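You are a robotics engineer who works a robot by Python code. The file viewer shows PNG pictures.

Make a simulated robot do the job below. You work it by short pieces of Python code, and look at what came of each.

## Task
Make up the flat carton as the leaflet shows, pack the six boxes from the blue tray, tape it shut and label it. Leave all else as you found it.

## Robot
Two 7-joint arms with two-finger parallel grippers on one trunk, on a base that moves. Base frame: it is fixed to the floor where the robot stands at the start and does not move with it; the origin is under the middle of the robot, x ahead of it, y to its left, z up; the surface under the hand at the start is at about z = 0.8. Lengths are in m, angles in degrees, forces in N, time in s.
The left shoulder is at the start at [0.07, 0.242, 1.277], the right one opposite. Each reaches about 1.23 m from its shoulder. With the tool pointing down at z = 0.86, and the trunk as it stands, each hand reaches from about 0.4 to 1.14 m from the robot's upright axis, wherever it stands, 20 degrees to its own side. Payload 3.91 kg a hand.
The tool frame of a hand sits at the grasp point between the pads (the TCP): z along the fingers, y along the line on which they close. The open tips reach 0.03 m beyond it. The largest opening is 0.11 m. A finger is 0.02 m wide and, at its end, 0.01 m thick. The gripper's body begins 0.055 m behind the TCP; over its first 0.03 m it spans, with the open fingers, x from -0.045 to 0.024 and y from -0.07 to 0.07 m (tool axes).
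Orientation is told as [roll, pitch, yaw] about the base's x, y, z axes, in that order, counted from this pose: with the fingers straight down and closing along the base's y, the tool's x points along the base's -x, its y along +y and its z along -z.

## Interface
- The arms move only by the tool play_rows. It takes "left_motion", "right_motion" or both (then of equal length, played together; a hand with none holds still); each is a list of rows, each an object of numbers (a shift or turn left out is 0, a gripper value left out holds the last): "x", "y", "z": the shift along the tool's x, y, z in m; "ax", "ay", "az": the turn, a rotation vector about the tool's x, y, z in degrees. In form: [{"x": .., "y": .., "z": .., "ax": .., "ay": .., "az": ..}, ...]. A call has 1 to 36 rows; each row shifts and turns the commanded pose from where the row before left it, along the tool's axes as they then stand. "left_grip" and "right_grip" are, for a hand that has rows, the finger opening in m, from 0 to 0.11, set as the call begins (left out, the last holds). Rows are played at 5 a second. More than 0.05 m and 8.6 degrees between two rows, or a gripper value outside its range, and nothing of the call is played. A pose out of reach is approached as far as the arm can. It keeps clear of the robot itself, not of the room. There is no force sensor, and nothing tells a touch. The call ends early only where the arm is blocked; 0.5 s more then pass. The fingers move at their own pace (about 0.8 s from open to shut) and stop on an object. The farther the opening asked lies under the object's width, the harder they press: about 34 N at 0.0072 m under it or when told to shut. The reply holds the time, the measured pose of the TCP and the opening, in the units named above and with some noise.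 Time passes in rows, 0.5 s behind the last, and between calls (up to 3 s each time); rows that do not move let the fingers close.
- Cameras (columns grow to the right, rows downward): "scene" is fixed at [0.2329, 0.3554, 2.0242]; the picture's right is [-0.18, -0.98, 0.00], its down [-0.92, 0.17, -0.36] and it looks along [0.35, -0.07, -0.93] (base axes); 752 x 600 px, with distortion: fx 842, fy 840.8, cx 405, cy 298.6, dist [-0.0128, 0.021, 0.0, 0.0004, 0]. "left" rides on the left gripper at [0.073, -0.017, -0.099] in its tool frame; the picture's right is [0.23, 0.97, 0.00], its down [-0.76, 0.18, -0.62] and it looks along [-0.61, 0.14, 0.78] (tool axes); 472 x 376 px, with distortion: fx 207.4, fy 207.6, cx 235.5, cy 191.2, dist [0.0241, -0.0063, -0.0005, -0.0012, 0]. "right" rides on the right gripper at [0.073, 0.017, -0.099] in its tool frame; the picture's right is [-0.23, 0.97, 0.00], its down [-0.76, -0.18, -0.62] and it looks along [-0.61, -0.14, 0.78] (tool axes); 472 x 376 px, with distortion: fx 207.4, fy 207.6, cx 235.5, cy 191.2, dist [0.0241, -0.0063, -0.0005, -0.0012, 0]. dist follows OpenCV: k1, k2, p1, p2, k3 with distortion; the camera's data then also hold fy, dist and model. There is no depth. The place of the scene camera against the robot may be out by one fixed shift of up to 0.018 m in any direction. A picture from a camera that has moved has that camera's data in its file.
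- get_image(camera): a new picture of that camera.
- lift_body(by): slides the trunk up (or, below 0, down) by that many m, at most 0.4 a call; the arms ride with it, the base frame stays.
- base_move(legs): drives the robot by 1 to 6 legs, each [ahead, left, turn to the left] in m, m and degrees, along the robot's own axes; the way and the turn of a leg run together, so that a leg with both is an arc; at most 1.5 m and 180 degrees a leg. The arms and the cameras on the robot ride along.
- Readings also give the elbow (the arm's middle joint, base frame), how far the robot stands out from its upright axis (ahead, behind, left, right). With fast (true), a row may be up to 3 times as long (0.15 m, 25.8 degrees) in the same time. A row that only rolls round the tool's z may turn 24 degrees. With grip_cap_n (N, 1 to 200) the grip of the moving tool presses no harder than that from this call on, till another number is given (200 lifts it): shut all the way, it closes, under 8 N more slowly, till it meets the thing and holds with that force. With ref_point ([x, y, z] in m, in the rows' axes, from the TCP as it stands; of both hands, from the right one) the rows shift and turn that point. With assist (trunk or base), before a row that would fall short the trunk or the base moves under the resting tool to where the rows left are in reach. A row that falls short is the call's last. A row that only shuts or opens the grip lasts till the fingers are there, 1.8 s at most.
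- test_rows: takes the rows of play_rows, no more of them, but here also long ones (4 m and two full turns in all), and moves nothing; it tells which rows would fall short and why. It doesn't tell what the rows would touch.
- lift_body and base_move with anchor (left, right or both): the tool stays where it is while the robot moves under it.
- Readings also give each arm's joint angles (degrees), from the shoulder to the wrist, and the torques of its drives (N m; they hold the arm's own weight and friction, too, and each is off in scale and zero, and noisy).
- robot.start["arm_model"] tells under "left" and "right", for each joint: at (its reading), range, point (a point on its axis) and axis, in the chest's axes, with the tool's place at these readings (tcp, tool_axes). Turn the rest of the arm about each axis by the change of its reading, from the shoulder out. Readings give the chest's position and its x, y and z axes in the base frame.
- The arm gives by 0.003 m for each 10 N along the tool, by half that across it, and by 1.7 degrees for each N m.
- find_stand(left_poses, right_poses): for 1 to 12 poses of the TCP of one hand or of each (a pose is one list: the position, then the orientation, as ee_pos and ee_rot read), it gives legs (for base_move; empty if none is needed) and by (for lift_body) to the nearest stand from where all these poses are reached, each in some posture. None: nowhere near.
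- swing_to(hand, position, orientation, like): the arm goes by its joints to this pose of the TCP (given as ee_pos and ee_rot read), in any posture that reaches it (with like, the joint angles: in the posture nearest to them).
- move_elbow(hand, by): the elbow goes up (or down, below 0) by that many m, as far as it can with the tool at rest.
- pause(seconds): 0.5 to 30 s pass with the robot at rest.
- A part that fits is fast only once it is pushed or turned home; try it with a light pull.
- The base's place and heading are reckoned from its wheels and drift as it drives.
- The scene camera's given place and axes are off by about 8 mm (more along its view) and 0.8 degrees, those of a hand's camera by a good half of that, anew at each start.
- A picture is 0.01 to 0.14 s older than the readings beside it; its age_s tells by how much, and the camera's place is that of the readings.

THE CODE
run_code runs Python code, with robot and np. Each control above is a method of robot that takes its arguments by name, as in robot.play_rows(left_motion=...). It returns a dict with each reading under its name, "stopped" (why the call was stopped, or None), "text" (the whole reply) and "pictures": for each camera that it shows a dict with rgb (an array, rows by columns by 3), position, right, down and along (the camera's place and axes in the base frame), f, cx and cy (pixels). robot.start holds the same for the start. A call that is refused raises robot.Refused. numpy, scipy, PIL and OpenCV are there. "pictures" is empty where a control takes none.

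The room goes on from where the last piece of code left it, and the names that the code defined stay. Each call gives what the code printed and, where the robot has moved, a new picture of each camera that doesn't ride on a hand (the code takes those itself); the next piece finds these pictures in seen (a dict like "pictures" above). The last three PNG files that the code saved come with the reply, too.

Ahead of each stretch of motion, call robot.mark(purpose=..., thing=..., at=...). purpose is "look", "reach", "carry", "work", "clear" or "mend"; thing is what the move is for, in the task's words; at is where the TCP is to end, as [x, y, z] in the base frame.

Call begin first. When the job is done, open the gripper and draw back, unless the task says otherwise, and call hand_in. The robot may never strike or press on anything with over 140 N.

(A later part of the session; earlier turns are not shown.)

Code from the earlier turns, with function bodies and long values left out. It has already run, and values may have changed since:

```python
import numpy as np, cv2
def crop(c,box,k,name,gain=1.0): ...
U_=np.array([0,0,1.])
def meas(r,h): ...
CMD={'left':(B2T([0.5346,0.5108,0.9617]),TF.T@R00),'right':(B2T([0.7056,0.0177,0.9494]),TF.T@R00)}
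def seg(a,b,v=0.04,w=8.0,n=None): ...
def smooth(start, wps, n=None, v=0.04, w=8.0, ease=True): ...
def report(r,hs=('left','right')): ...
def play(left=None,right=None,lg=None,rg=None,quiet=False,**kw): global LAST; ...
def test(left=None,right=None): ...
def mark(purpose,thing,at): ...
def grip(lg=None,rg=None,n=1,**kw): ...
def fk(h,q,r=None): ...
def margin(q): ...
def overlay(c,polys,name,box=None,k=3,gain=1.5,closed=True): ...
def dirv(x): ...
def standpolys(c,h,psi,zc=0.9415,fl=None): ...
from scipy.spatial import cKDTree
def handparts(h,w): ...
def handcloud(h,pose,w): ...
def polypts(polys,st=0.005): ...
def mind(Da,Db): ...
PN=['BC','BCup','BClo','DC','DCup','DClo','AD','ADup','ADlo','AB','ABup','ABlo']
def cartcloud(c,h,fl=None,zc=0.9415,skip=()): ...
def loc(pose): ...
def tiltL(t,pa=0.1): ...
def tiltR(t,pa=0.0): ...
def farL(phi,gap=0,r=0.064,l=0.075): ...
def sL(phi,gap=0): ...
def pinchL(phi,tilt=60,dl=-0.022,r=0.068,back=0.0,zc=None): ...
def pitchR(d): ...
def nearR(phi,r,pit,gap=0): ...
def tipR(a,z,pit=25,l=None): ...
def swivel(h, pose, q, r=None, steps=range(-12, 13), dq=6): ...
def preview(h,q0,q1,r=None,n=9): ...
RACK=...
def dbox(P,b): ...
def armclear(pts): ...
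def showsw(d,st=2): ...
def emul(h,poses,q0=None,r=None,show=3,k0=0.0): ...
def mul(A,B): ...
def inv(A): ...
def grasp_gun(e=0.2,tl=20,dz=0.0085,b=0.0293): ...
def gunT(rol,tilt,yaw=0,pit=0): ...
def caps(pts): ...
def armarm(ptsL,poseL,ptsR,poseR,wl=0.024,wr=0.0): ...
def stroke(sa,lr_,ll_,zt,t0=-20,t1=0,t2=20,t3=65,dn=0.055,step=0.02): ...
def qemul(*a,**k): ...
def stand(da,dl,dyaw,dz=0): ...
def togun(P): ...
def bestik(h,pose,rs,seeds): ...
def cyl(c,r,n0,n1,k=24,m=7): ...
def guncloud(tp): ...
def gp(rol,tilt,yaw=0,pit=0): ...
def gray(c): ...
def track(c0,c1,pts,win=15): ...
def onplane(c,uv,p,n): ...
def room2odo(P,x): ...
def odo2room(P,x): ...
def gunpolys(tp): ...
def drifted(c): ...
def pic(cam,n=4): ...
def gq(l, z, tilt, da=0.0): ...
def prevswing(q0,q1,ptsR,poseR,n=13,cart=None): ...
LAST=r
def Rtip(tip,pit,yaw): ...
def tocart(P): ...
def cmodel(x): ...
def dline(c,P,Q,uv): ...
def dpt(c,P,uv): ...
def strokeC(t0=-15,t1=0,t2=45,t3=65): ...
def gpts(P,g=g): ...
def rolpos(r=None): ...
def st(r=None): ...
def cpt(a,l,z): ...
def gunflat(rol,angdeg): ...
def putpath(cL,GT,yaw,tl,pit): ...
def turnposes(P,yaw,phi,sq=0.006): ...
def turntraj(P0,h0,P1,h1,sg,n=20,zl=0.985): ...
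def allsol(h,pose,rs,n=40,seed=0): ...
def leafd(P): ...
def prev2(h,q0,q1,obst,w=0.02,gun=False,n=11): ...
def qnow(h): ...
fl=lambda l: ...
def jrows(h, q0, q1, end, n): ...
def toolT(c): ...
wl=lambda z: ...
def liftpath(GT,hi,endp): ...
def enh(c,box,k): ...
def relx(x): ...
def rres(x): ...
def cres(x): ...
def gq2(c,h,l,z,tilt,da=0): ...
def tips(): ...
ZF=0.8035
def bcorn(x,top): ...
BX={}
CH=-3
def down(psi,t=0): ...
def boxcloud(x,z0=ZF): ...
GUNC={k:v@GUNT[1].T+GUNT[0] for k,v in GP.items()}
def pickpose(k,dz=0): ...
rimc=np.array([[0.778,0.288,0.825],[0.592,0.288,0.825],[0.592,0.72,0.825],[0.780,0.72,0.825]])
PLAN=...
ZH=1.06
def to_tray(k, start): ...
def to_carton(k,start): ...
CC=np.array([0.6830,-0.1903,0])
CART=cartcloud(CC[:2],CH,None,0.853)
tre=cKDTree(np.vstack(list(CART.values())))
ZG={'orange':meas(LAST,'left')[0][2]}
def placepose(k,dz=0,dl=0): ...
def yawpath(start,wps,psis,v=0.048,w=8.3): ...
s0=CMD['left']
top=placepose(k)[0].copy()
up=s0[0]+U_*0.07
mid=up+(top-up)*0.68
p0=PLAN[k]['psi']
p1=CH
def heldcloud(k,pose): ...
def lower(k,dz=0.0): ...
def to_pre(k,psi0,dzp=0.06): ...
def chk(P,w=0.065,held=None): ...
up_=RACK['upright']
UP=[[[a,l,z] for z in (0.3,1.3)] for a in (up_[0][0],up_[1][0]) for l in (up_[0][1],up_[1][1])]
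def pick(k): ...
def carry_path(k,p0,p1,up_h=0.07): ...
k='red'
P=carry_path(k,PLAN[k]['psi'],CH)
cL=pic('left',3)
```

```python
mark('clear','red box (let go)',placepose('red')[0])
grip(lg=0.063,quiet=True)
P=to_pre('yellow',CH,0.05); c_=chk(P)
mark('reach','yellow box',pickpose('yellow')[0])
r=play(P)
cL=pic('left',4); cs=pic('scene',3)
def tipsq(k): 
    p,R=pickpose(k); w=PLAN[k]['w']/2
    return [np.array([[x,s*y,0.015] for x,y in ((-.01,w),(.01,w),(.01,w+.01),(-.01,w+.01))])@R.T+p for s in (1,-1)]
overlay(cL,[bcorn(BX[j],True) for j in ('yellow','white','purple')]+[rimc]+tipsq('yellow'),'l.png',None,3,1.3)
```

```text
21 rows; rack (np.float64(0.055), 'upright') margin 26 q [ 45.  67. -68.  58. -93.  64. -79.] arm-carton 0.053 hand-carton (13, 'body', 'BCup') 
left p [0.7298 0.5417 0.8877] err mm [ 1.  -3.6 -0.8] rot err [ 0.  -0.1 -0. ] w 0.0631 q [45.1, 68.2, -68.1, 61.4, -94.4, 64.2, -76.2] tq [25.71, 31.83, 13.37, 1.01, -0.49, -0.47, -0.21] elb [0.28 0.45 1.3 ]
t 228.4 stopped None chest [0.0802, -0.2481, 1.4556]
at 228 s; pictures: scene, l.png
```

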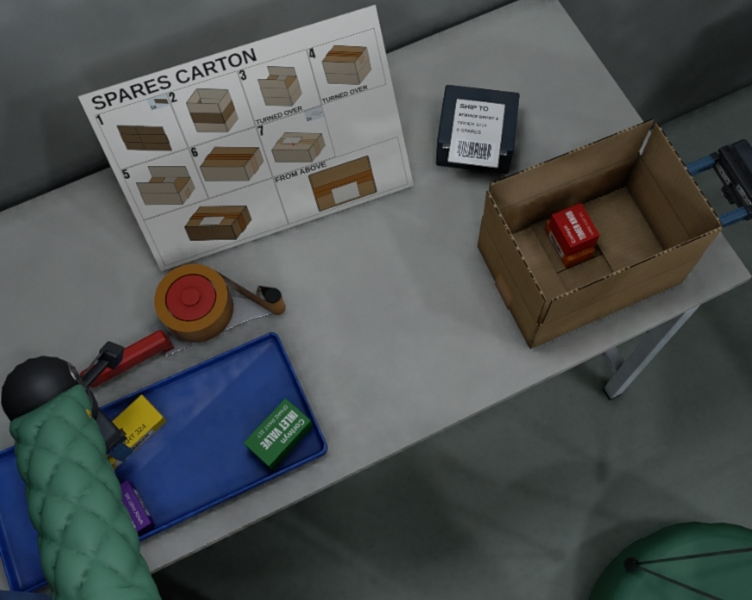

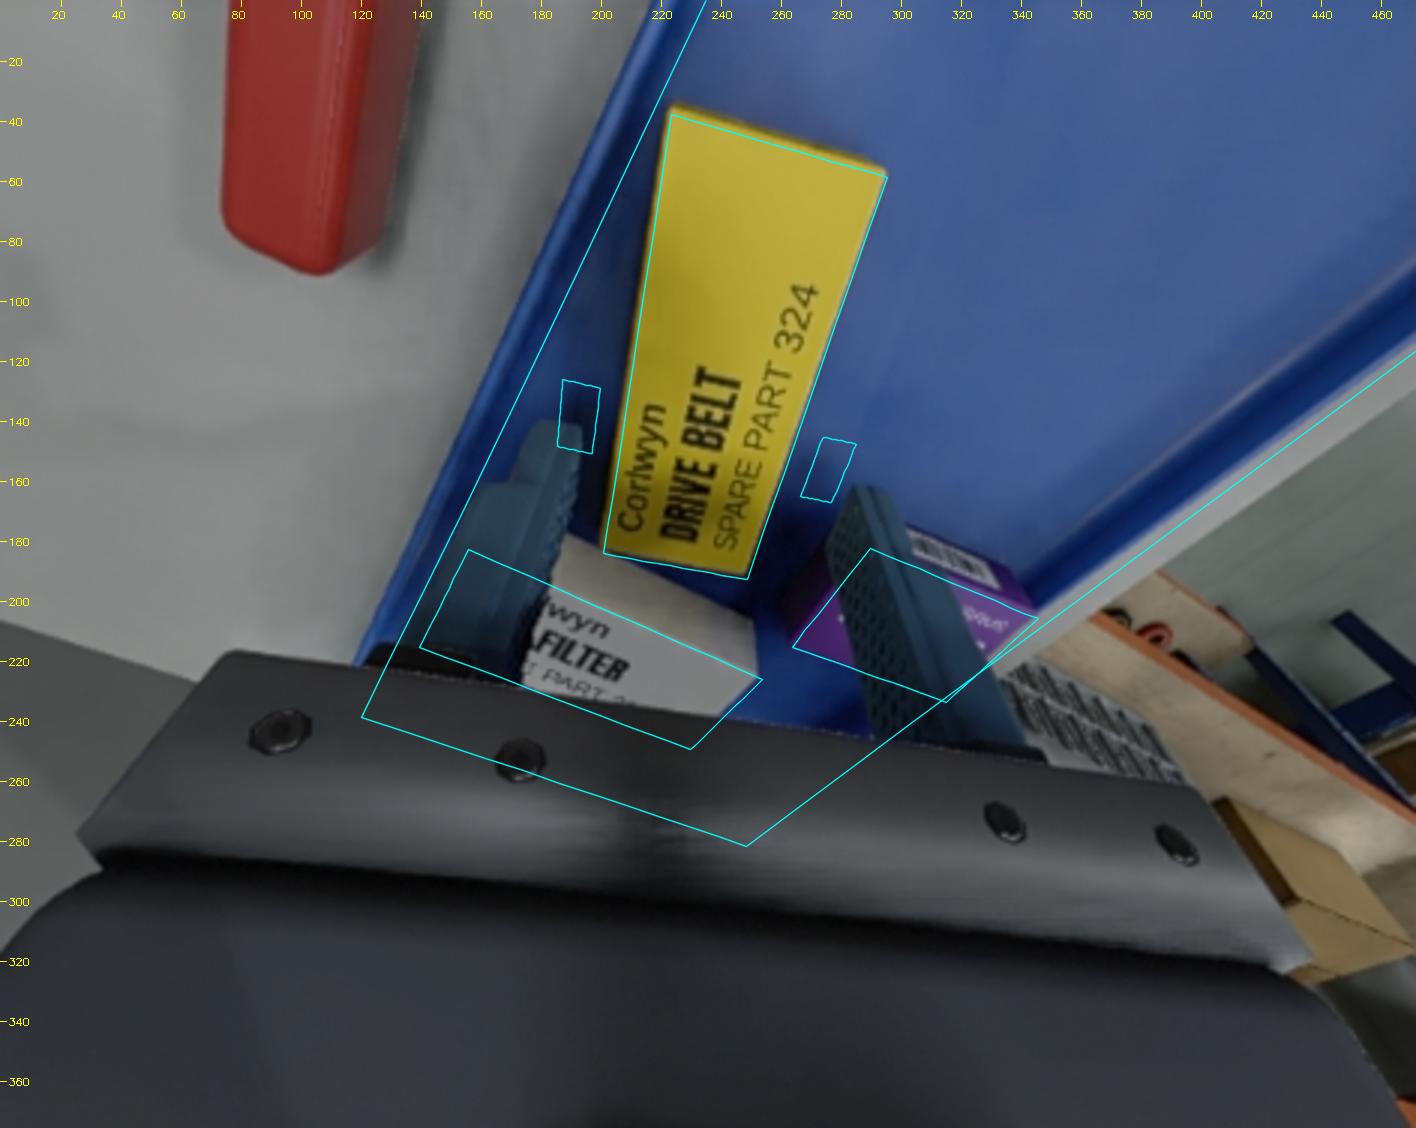

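```python
k='yellow'; pick(k)
PLAN['yellow']['pl']=(-0.026,-0.057,0.8068,180)
P=carry_path(k,PLAN[k]['psi'],CH+180); chk(P,0.05,k)
i=max(j for j,p in enumerate(P) if p[0][2]>1.0)
mark('carry','yellow box',placepose(k)[0])
r=play(P[:i+1]); rest=P[i+1:]
chk(rest,0.05,k)
cL=pic('left',4)
def packed(k):
    x=BX[k]; g=pickpose(k); g=(np.r_[g[0][:2],ZG.get(k,0.8365)],g[1]); pl=placepose(k); return ((bcorn(x,True)-g[0])@g[1])@pl[1].T+pl[0]
overlay(cL,[p for n,p in zip(PN,standpolys(CC[:2],CH,CH+90,0.853)) if not n.endswith('lo')]+[packed('red'),packed('yellow')],'l.png',None,3,1.3)
```

```text
left p [0.7294 0.5442 0.8366] err mm [ 0.6 -1.1 -0.4] rot err [ 0.2 -0.  -0. ] w 0.0468 q [43.2, 64.4, -68.3, 55.6, -94.0, 61.4, -78.8] tq [26.37, 32.45, 11.75, 1.49, -0.35, -0.49, -0.15] elb [0.29 0.44 1.27]
t 231.1 stopped None chest [0.0803, -0.2482, 1.4556]
26 rows; rack (np.float64(0.057), 'upright') margin 17 q [  45.   30.  -77.   96. -130.   83.   64.] arm-carton 0.001 hand-carton (15, 'body', 'DC') box-carton 0.022
left p [ 0.6554 -0.2457  1.0148] err mm [1.3 0.2 2.1] rot err [-0.1 -0.3  0.1] w 0.0468 q [52.1, 33.6, -72.0, 110.7, -121.4, 95.7, 70.3] tq [36.98, 6.38, 14.3, 9.43, -0.59, -0.54, -0.06] elb [0.47 0.22 1.18]
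t 236.3 stopped None chest [0.082, -0.2527, 1.4555]
6 rows; rack (np.float64(0.176), 'table') margin 23 q [  45.   31.  -77.   97. -130.   82.   64.] arm-carton 0.001 hand-carton (15, 'body', 'DC') box-carton 0.022
at 236 s; pictures: scene, l.png
```

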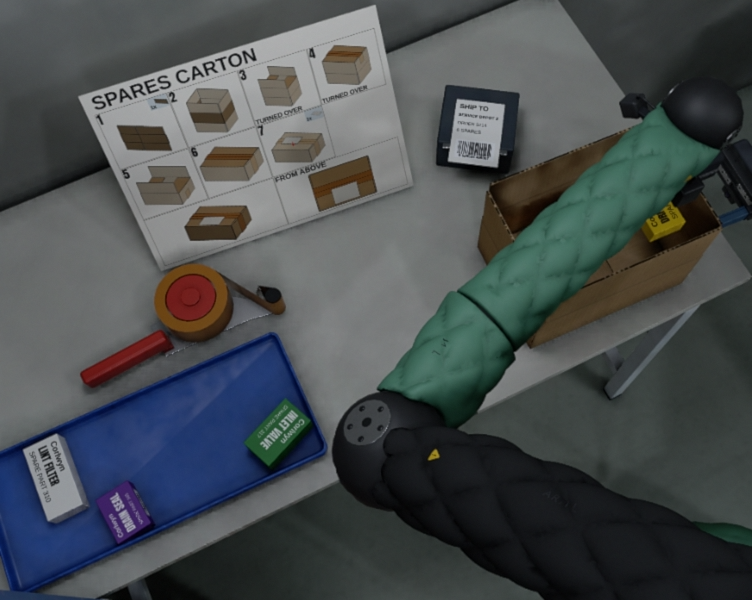

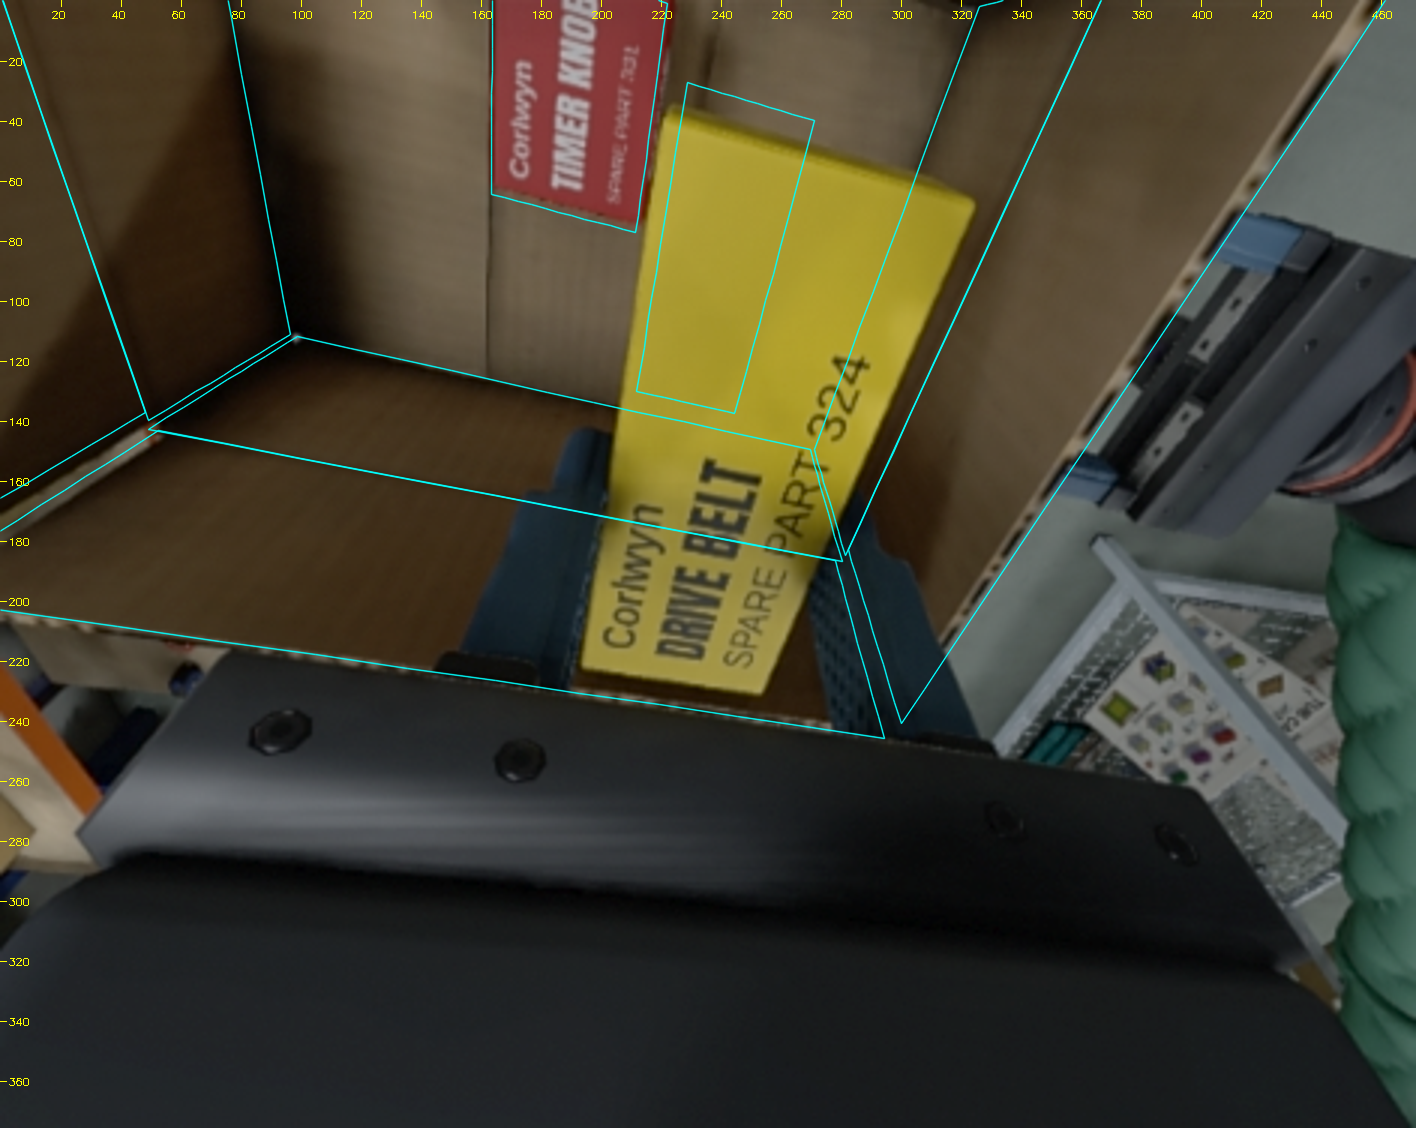

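```python
r=robot.move_elbow(hand='left',by=0.08); LAST=r; report(r,['left'])
chk(rest,0.05,k)
r=play(rest)
cL=pic('left',3); crop(cL,(0,0,472,376),2,'l.png',1.3)
```

```text
left p [ 0.6557 -0.2462  1.0148] err mm [ 1.6 -0.3  2.1] rot err [-0.  -0.3  0.1] w 0.0468 q [62.7, 35.3, -84.9, 110.7, -115.4, 87.3, 74.9] tq [38.43, 5.27, 15.99, 7.99, -0.48, -0.47, -0.24] elb [0.51 0.24 1.25]
t 237.4 stopped None chest [0.0823, -0.2529, 1.4555]
6 rows; rack (np.float64(0.176), 'table') margin 31 q [  54.   31.  -90.   97. -123.   75.   69.] arm-carton 0.013 hand-carton (15, 'body', 'DC') box-carton 0.022
left p [ 0.6536 -0.2474  0.8391] err mm [-0.4 -1.6 -0.3] rot err [ 0.  0. -0.] w 0.0468 q [53.8, 31.6, -89.9, 97.9, -124.3, 76.3, 70.6] tq [37.2, 4.41, 14.5, 9.33, -0.56, -0.65, -0.1] elb [0.48 0.2  1.17]
t 238.9 stopped None chest [0.0821, -0.2529, 1.4552]
at 239 s; pictures: scene, l.png
```

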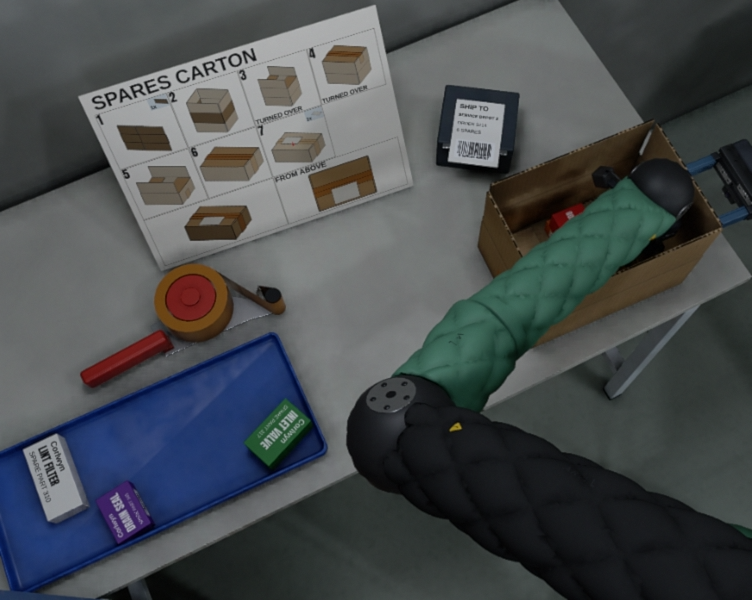

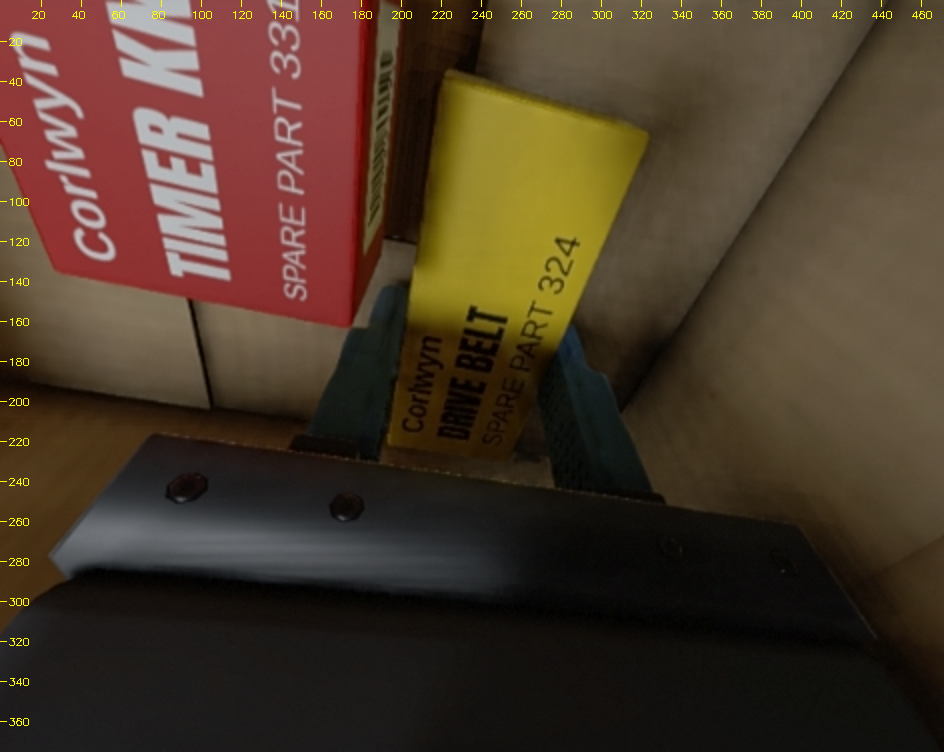

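```python
mark('clear','yellow box (let go)',placepose('yellow')[0])
grip(lg=0.062,quiet=True)
PLAN['white']['psi_u']=PLAN['white']['psi']+360
def to_white():
    s0=CMD['left']; up=s0[0].copy(); up[2]=ZH-0.005; pre=pickpose('white',0.036)[0]; p2=pre+np.array([0.0,-0.06,0.035]); mid=up+(p2-up)*0.27; mid[2]=ZH-0.005
    psi0=CH+180; p1=PLAN['white']['psi_u']
    return yawpath(s0,[up,mid,(mid+p2)/2+U_*0.005,p2,pre],[psi0+(p1-psi0)*f for f in (0,0.3,0.62,0.95,1)])
P=to_white(); chk(P+[pickpose('white',0.015),pickpose('white')])
o=emul('left',P+[pickpose('white',0.015),pickpose('white')],show=3)
test(P+[pickpose('white',0.015),pickpose('white')]);
```

```text
30 rows; rack (np.float64(0.032), 'upright') margin 14 q [ 49.  53. -65.  23. -91.  65. 149.] arm-carton 0.036 hand-carton (15, 'body', 'DCup') 
0 [  55.   32.  -89.   99. -122.   78.   70.] err 0.000 m 37 elb [0.48 0.21 1.18] (np.float64(0.205), 'table')
3 [  62.   35.  -85.  109. -115.   87.   73.] err 0.000 m 28 elb [0.5  0.23 1.24] (np.float64(0.322), 'upright')
6 [  62.   43.  -80.  113. -112.   89.   88.] err 0.000 m 26 elb [0.47 0.29 1.27] (np.float64(0.26), 'upright')
9 [  59.   52.  -76.  114. -111.   87.  103.] err 0.000 m 28 elb [0.42 0.36 1.28] (np.float64(0.197), 'beam_hi')
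12 [  56.   61.  -73.  111. -110.   83.  117.] err 0.000 m 32 elb [0.35 0.41 1.3 ] (np.float64(0.142), 'beam_hi')
15 [  52.   68.  -71.  104. -107.   77.  129.] err 0.000 m 38 elb [0.3  0.45 1.32] (np.float64(0.107), 'beam_hi')
18 [  49.   71.  -70.   94. -104.   72.  139.] err 0.000 m 33 elb [0.27 0.46 1.33] (np.float64(0.09), 'beam_hi')
21 [ 47.  72. -69.  80. -99.  69. 149.] err 0.000 m 23 elb [0.26 0.46 1.33] (np.float64(0.089), 'beam_hi')
24 [ 47.  68. -67.  61. -95.  67. 157.] err 0.000 m 15 elb [0.29 0.45 1.31] (np.float64(0.061), 'upright')
27 [ 49.  58. -65.  33. -91.  67. 154.] err 0.000 m 18 elb [0.35 0.4  1.26] (np.float64(0.032), 'upright')
29 [ 49.  53. -65.  23. -91.  65. 149.] err 0.000 m 21 elb [0.38 0.37 1.24] (np.float64(0.048), 'upright')
left min clearance (np.float64(0.032), 'upright') at 26 min margin 14 max err 0.000
every row is in reach
at 240 s; pictures: scene
```

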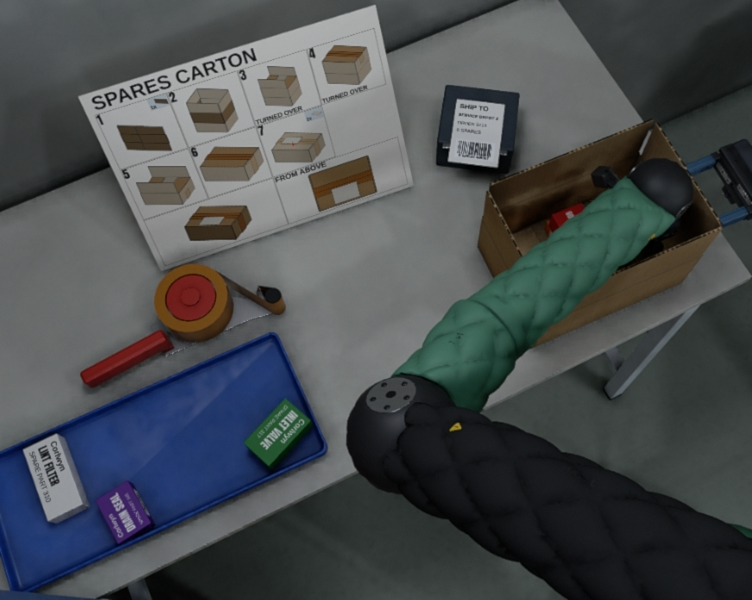

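```python
mark('reach','white box',pickpose('white')[0])
r=play(P,lg=0.068)
print(armclear(fk('left',qnow('left'))[2]))
cL=pic('left',4); cs=pic('scene',3)
overlay(cL,[bcorn(BX[j],True) for j in ('white','purple')]+[rimc]+tipsq('white'),'l.png',None,3,1.3)
```

```text
left p [0.7436 0.6392 0.8725] err mm [ 0.9  3.3 -2. ] rot err [-0.2 -0.  -0.2] w 0.0676 q [48.1, 60.5, -65.5, 37.4, -91.3, 66.3, 156.2] tq [29.89, 31.45, 8.99, 0.3, -0.53, -0.52, -0.17] elb [0.33 0.41 1.27]
t 245.7 stopped None chest [0.0822, -0.2474, 1.4557]
(np.float64(0.019), 'upright')
at 246 s; pictures: scene, l.png
```

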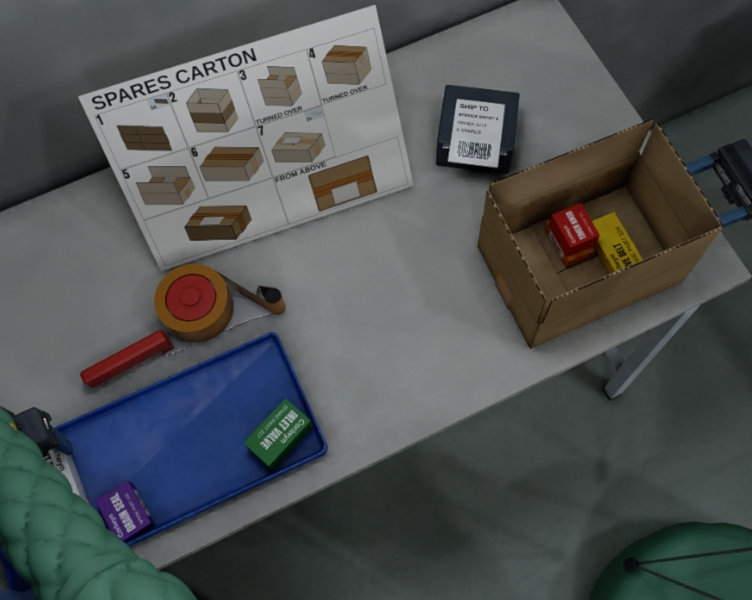

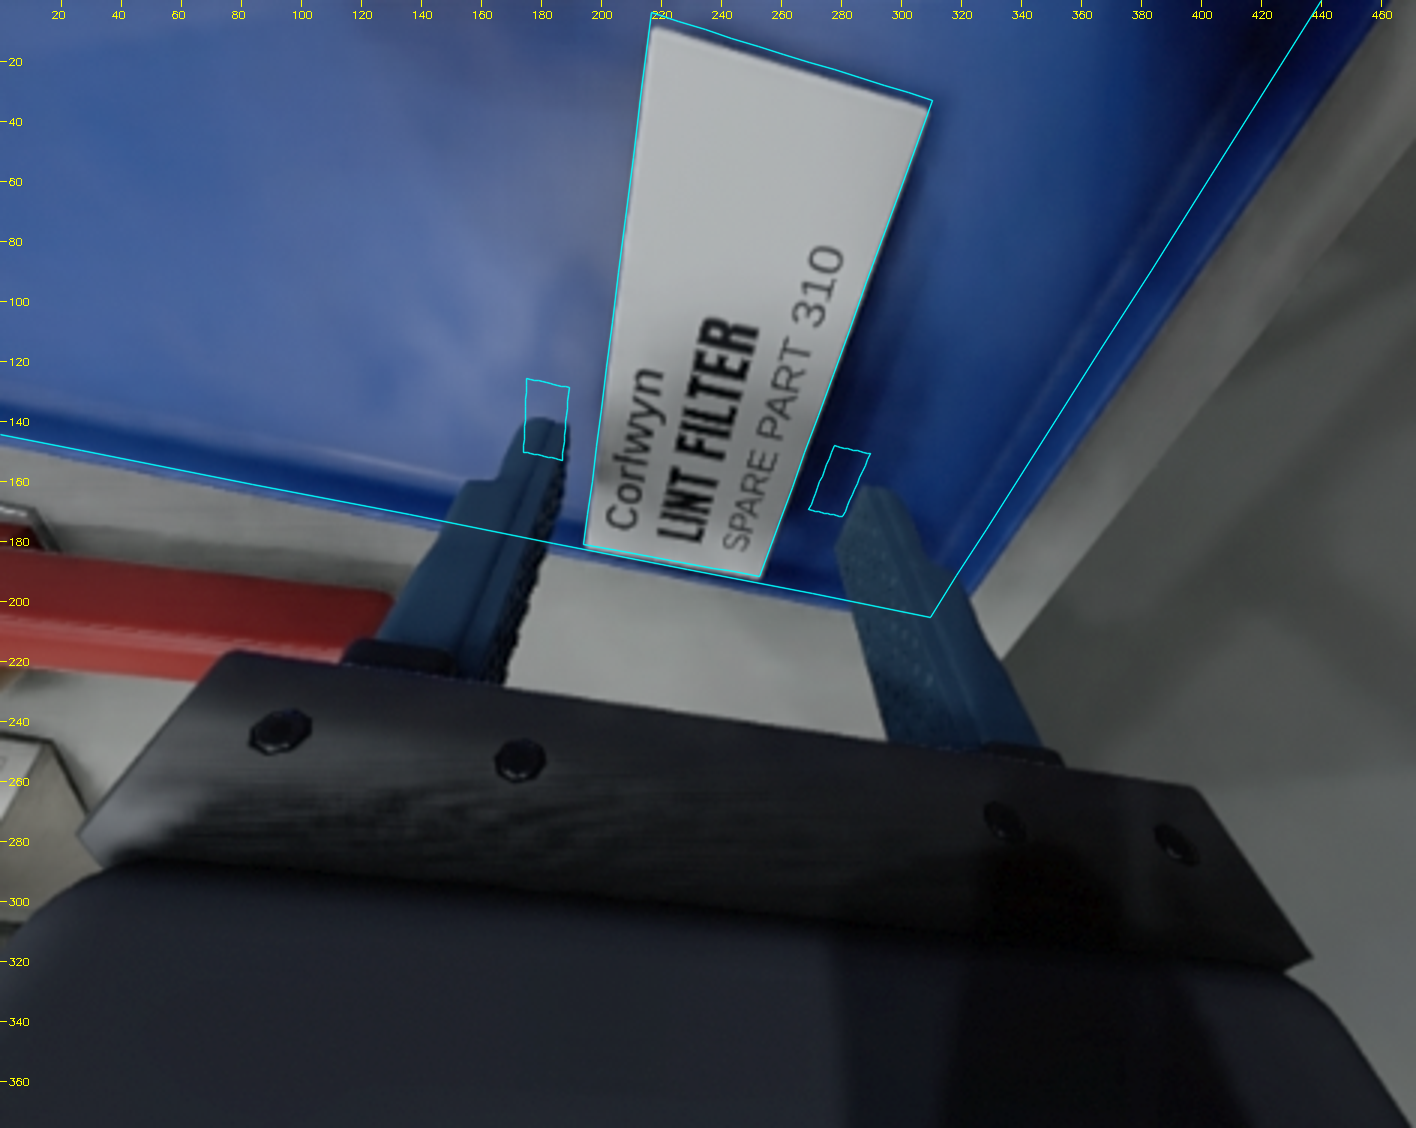

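```python
k='white'; pick(k)
PLAN['white']['pl']=(-0.026,0.056,0.8068,180)
s0=CMD['left']; top=placepose(k)[0].copy(); top[2]=ZH
up=s0[0]+np.array([0,-0.004,0.04]); u2=s0[0]+np.array([-0.005,-0.10,0.075]); mid=up+(top-up)*0.72; mid[2]=ZH+0.005
p0=PLAN[k]['psi_u']; p1=CH+180
P=yawpath(s0,[up,u2,(u2+mid)/2+U_*0.01,mid,top,placepose(k,0.10)[0],placepose(k,0.012)[0]],[p0+(p1-p0)*f for f in (0,0.12,0.47,0.82,1,1,1)])+[placepose(k,0.003),placepose(k,-0.0005)]
chk(P,0.05,k)
print('to purple',min(mind({'b':heldcloud(k,p)},{'p':boxcloud(BX['purple']),'g':boxcloud(BX['green']),**GUNC})[0] for p in P[:12]))
i=max(j for j,p in enumerate(P) if p[0][2]>1.0)
mark('carry','white box',placepose(k)[0])
r=play(P[:i+1]); rest=P[i+1:]
chk(rest,0.05,k)
cL=pic('left',4)
overlay(cL,[p for n,p in zip(PN,standpolys(CC[:2],CH,CH+90,0.853)) if not n.endswith('lo')]+[packed('red'),packed('yellow'),packed('white')],'l.png',None,3,1.3)
```

```text
left p [0.7444 0.639  0.8356] err mm [ 1.7  3.1 -1.4] rot err [-0.   0.3 -0.4] w 0.0494 q [47.9, 56.0, -65.4, 29.8, -91.1, 64.6, 152.3] tq [31.04, 30.35, 7.56, 0.77, -0.33, -0.71, -0.16] elb [0.36 0.39 1.25]
t 247.6 stopped None chest [0.0808, -0.2489, 1.4562]
31 rows; rack (np.float64(0.033), 'upright') margin 16 q [  50.   41.  -84.   99. -124.   75.   62.] arm-carton 0.007 hand-carton (16, 'body', 'AB') box-carton 0.035
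to purple (13, 'b', 'p')
left p [ 0.6636 -0.132   1.0089] err mm [ 3.6  1.  -3.3] rot err [-0.2 -0.2  0.2] w 0.0494 q [58.8, 46.1, -80.3, 113.2, -115.4, 86.0, 66.2] tq [34.67, 10.71, 15.22, 8.16, -0.51, -0.64, -0.13] elb [0.45 0.32 1.25]
t 253.1 stopped None chest [0.0844, -0.2523, 1.4559]
6 rows; rack (np.float64(0.175), 'table') margin 32 q [  50.   41.  -85.  100. -124.   74.   62.] arm-carton 0.008 hand-carton (16, 'body', 'AB') box-carton 0.035
at 253 s; pictures: scene, l.png
```

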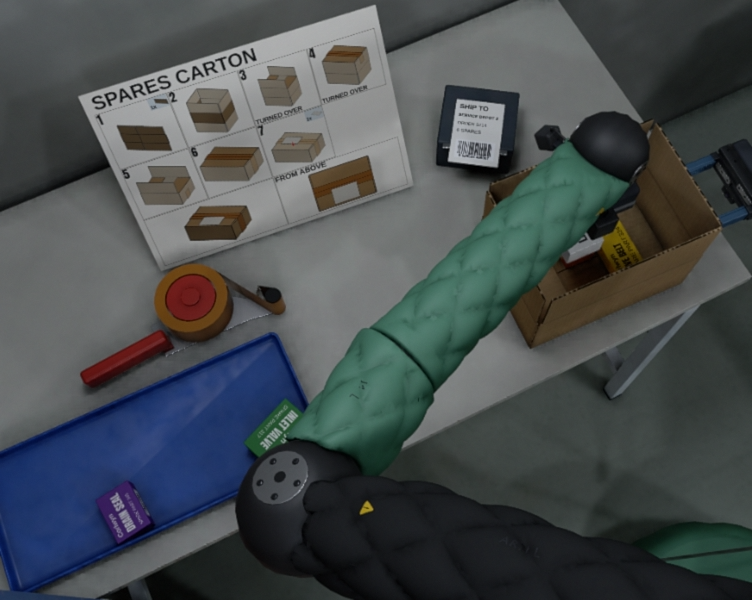

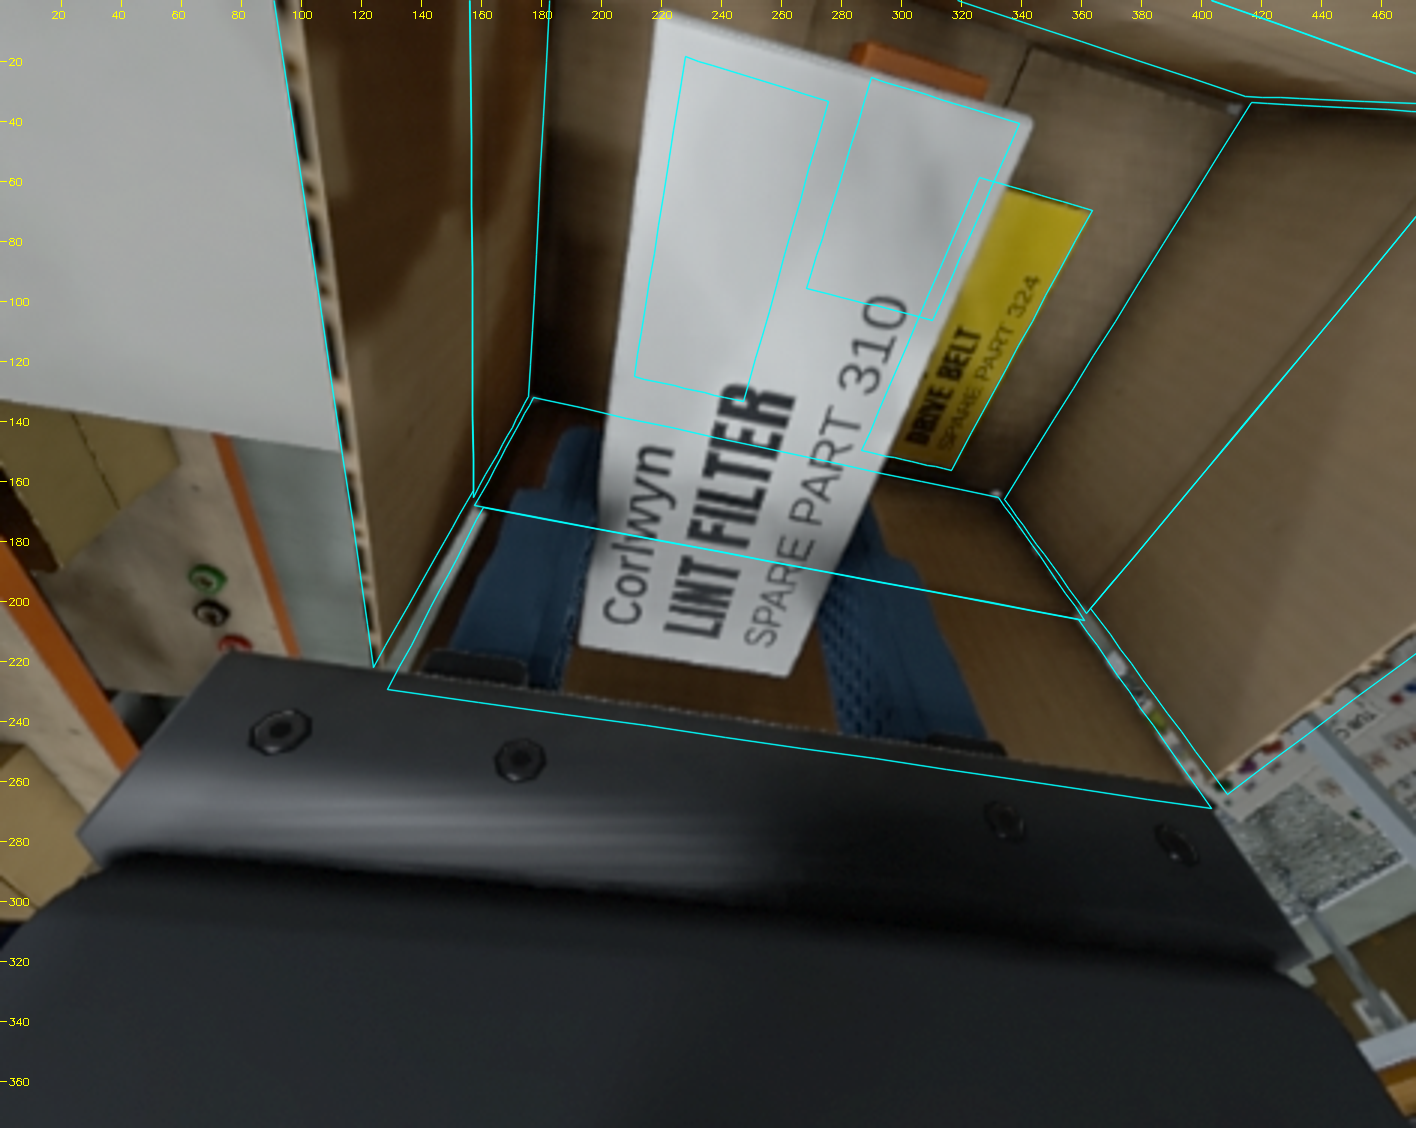

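```python
r=play(rest)
mark('clear','white box (let go)',placepose('white')[0])
grip(lg=0.064,quiet=True)
PLAN['purple'].update(off=-0.006,t=0)
def to_purple():
    s0=CMD['left']; up=s0[0].copy(); up[2]=ZH-0.005; pre=pickpose('purple',0.036)[0]; p2=pre+np.array([0.0,-0.06,0.04]); mid=up+(p2-up)*0.27; mid[2]=ZH-0.005
    psi0=CH+180; p1=PLAN['purple']['psi']
    return yawpath(s0,[up,mid,(mid+p2)/2+U_*0.005,p2,pre],[psi0+(p1-psi0)*f for f in (0,0.3,0.62,0.95,1)])
P=to_purple(); c_=chk(P+[pickpose('purple',0.015),pickpose('purple')])
mark('reach','purple box',pickpose('purple')[0])
r=play(P[:-3]); rest=P[-3:]
chk(rest+[pickpose('purple',0.015),pickpose('purple')])
cL=pic('left',4); cs=pic('scene',3)
overlay(cL,[bcorn(BX[j],True) for j in ('purple',)]+[rimc]+tipsq('purple')+UP,'l.png',None,3,1.6)
```

```text
left p [ 0.6606 -0.134   0.8383] err mm [ 0.6 -1.  -0.1] rot err [ 0.1 -0.   0.2] w 0.0494 q [50.0, 41.5, -84.8, 100.8, -124.4, 74.8, 62.6] tq [33.62, 9.78, 13.1, 8.17, -0.54, -0.74, -0.08] elb [0.43 0.29 1.18]
t 255.3 stopped None chest [0.0836, -0.2523, 1.4568]
23 rows; rack (np.float64(0.016), 'upright') margin 27 q [ 44.  73. -80.  64. -86.  53.  -1.] arm-carton 0.032 hand-carton (16, 'body', 'ABup') 
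left p [0.6372 0.4689 0.9254] err mm [ 0.1  3.4 -2.2] rot err [-0.2  0.1  0. ] w 0.0645 q [47.3, 80.6, -77.9, 86.0, -95.0, 59.3, 15.2] tq [20.38, 31.1, 14.19, 1.59, -0.55, -0.55, -0.09] elb [0.2  0.5  1.38]
t 260.3 stopped None chest [0.0793, -0.2487, 1.4543]
5 rows; rack (np.float64(0.014), 'upright') margin 57 q [ 43.  73. -79.  65. -87.  54.  -1.] arm-carton 0.522 hand-carton (501, 'body', 'ABup')
at 260 s; pictures: scene, l.png
```

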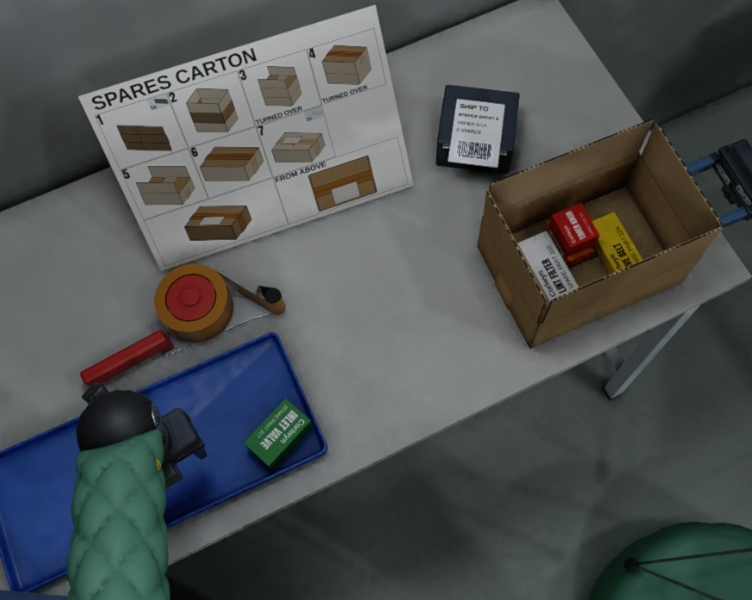

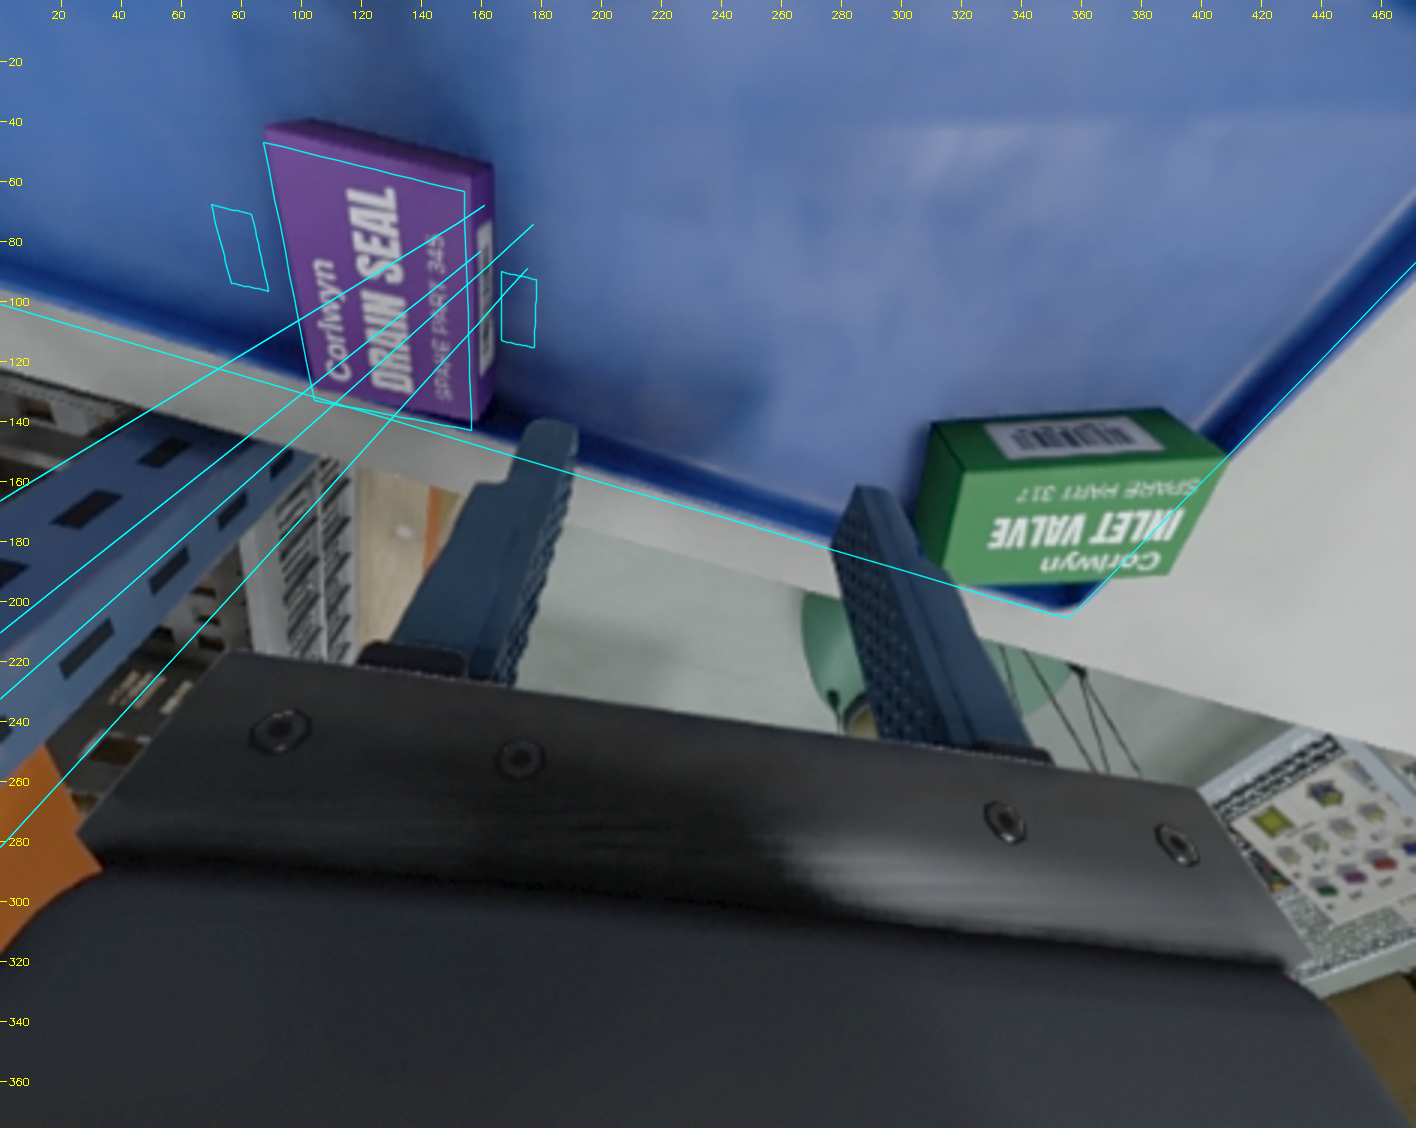

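```python
k='purple'
play(smooth(CMD['left'],[rest[-2],pickpose(k,0.036),pickpose(k,0.006)],v=0.04)+[pickpose(k,-0.0015)],lg=0.066)
print(armclear(fk('left',qnow('left'))[2]))
r=grip(lg=0.0,grip_cap_n=20); ZG[k]=meas(r,'left')[0][2]
assert abs(r['left_gripper_width']-BX[k][4])<0.004
PLAN[k]['pl']=(-0.023,0.056,0.8066+0.0277,180)
s0=CMD['left']; top=placepose(k)[0].copy(); top[2]=ZH
up=s0[0]+np.array([0.004,-0.004,0.04]); u2=s0[0]+np.array([0.012,-0.10,0.085]); mid=up+(top-up)*0.72; mid[2]=ZH+0.005
p0=PLAN[k]['psi']; p1=CH+180
P=yawpath(s0,[up,u2,(u2+mid)/2+U_*0.01,mid,top,placepose(k,0.10)[0],placepose(k,0.012)[0]],[p0+(p1-p0)*f for f in (0,0.12,0.47,0.82,1,1,1)])+[placepose(k,0.003),placepose(k,-0.0005)]
chk(P,0.05,k)
mark('carry','purple box',placepose(k)[0])
r=play(P)
cL=pic('left',3); crop(cL,(0,0,472,376),2,'l.png',1.3)
```

```text
left p [0.6332 0.5684 0.8345] err mm [-2.3  2.3 -2.5] rot err [-0.1  0.2  0.1] w 0.0657 q [42.7, 74.1, -78.9, 66.1, -86.8, 53.1, -0.1] tq [20.04, 34.04, 11.3, -0.93, -0.59, -0.37, -0.14] elb [0.23 0.48 1.33]
t 261.8 stopped None chest [0.0806, -0.2479, 1.4584]
(np.float64(0.016), 'upright')
left p [0.6337 0.5695 0.8348] err mm [-1.8  3.4 -2.2] rot err [-0.   0.2  0.1] w 0.0487 q [42.6, 74.1, -78.9, 66.0, -86.9, 53.1, -0.1] tq [20.53, 33.38, 11.32, -0.84, -0.74, -0.98, -0.06] elb [0.23 0.48 1.33]
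t 262.9 stopped None chest [0.0805, -0.2484, 1.4574]
23 rows; rack (np.float64(0.019), 'upright') margin 27 q [  51.   42.  -84.  101. -123.   77.   62.] arm-carton 0.031 hand-carton (13, 'cam', 'BCup') box-carton 0.028
left p [ 0.6619 -0.1326  0.8677] err mm [-1.1  0.6  2.6] rot err [-0.2  0.   0.1] w 0.0482 q [51.4, 42.5, -84.2, 103.2, -123.0, 76.5, 63.1] tq [32.77, 9.96, 13.4, 7.96, -0.51, -0.63, -0.09] elb [0.43 0.29 1.2 ]
t 267.7 stopped None chest [0.0828, -0.251, 1.4576]
at 268 s; pictures: scene, l.png
```

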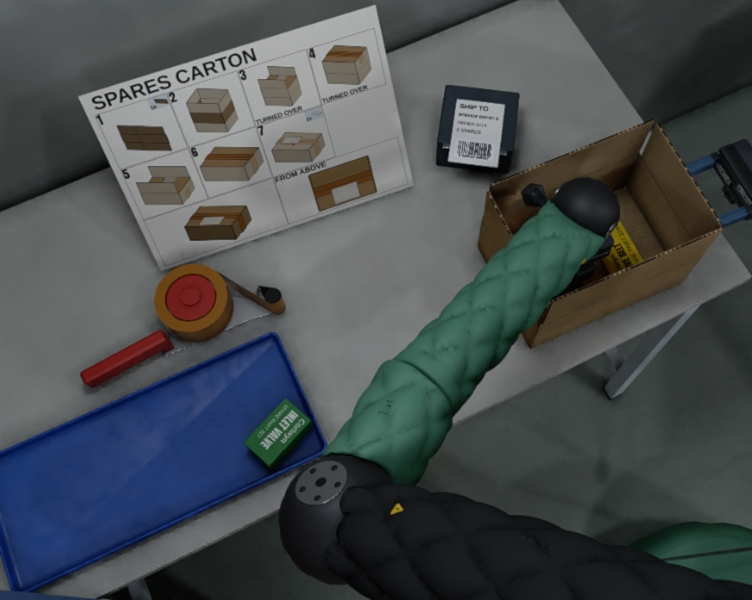

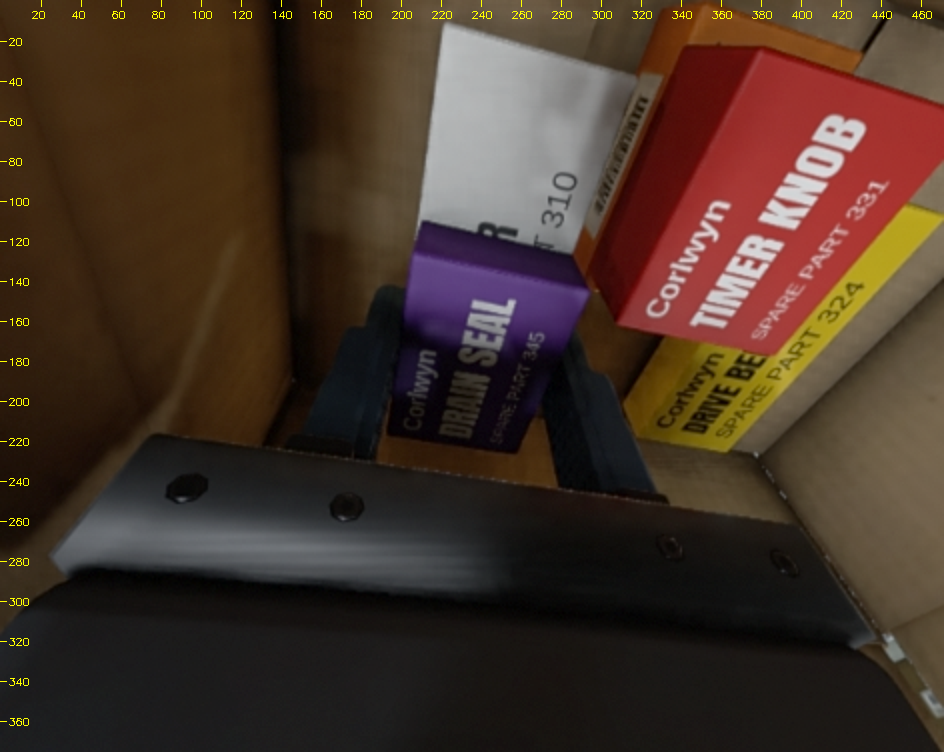

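```python
mark('clear','purple box (let go)',placepose('purple')[0])
grip(lg=0.063,quiet=True)
P=to_pre('green',CH+180,0.05); c_=chk(P)
mark('reach','green box',pickpose('green')[0])
r=play(P)
cL=pic('left',4); cs=pic('scene',3)
overlay(cL,[bcorn(BX[j],True) for j in ('green',)]+[rimc]+tipsq('green'),'l.png',None,3,1.3)
```

```text
16 rows; rack (np.float64(0.076), 'beam_hi') margin 28 q [  52.   75.  -86.   95. -104.   58.  -41.] arm-carton 0.055 hand-carton (14, 'cam', 'BCup') 
left p [0.6391 0.3254 0.8941] err mm [ 0.8  0.7 -0.4] rot err [-0.1  0.1  0.2] w 0.0627 q [50.7, 75.8, -84.4, 96.1, -104.5, 58.6, -40.4] tq [22.51, 25.37, 14.32, 3.26, -0.44, -0.5, -0.12] elb [0.24 0.48 1.35]
t 272.6 stopped None chest [0.081, -0.2483, 1.4578]
at 273 s; pictures: scene, l.png
```

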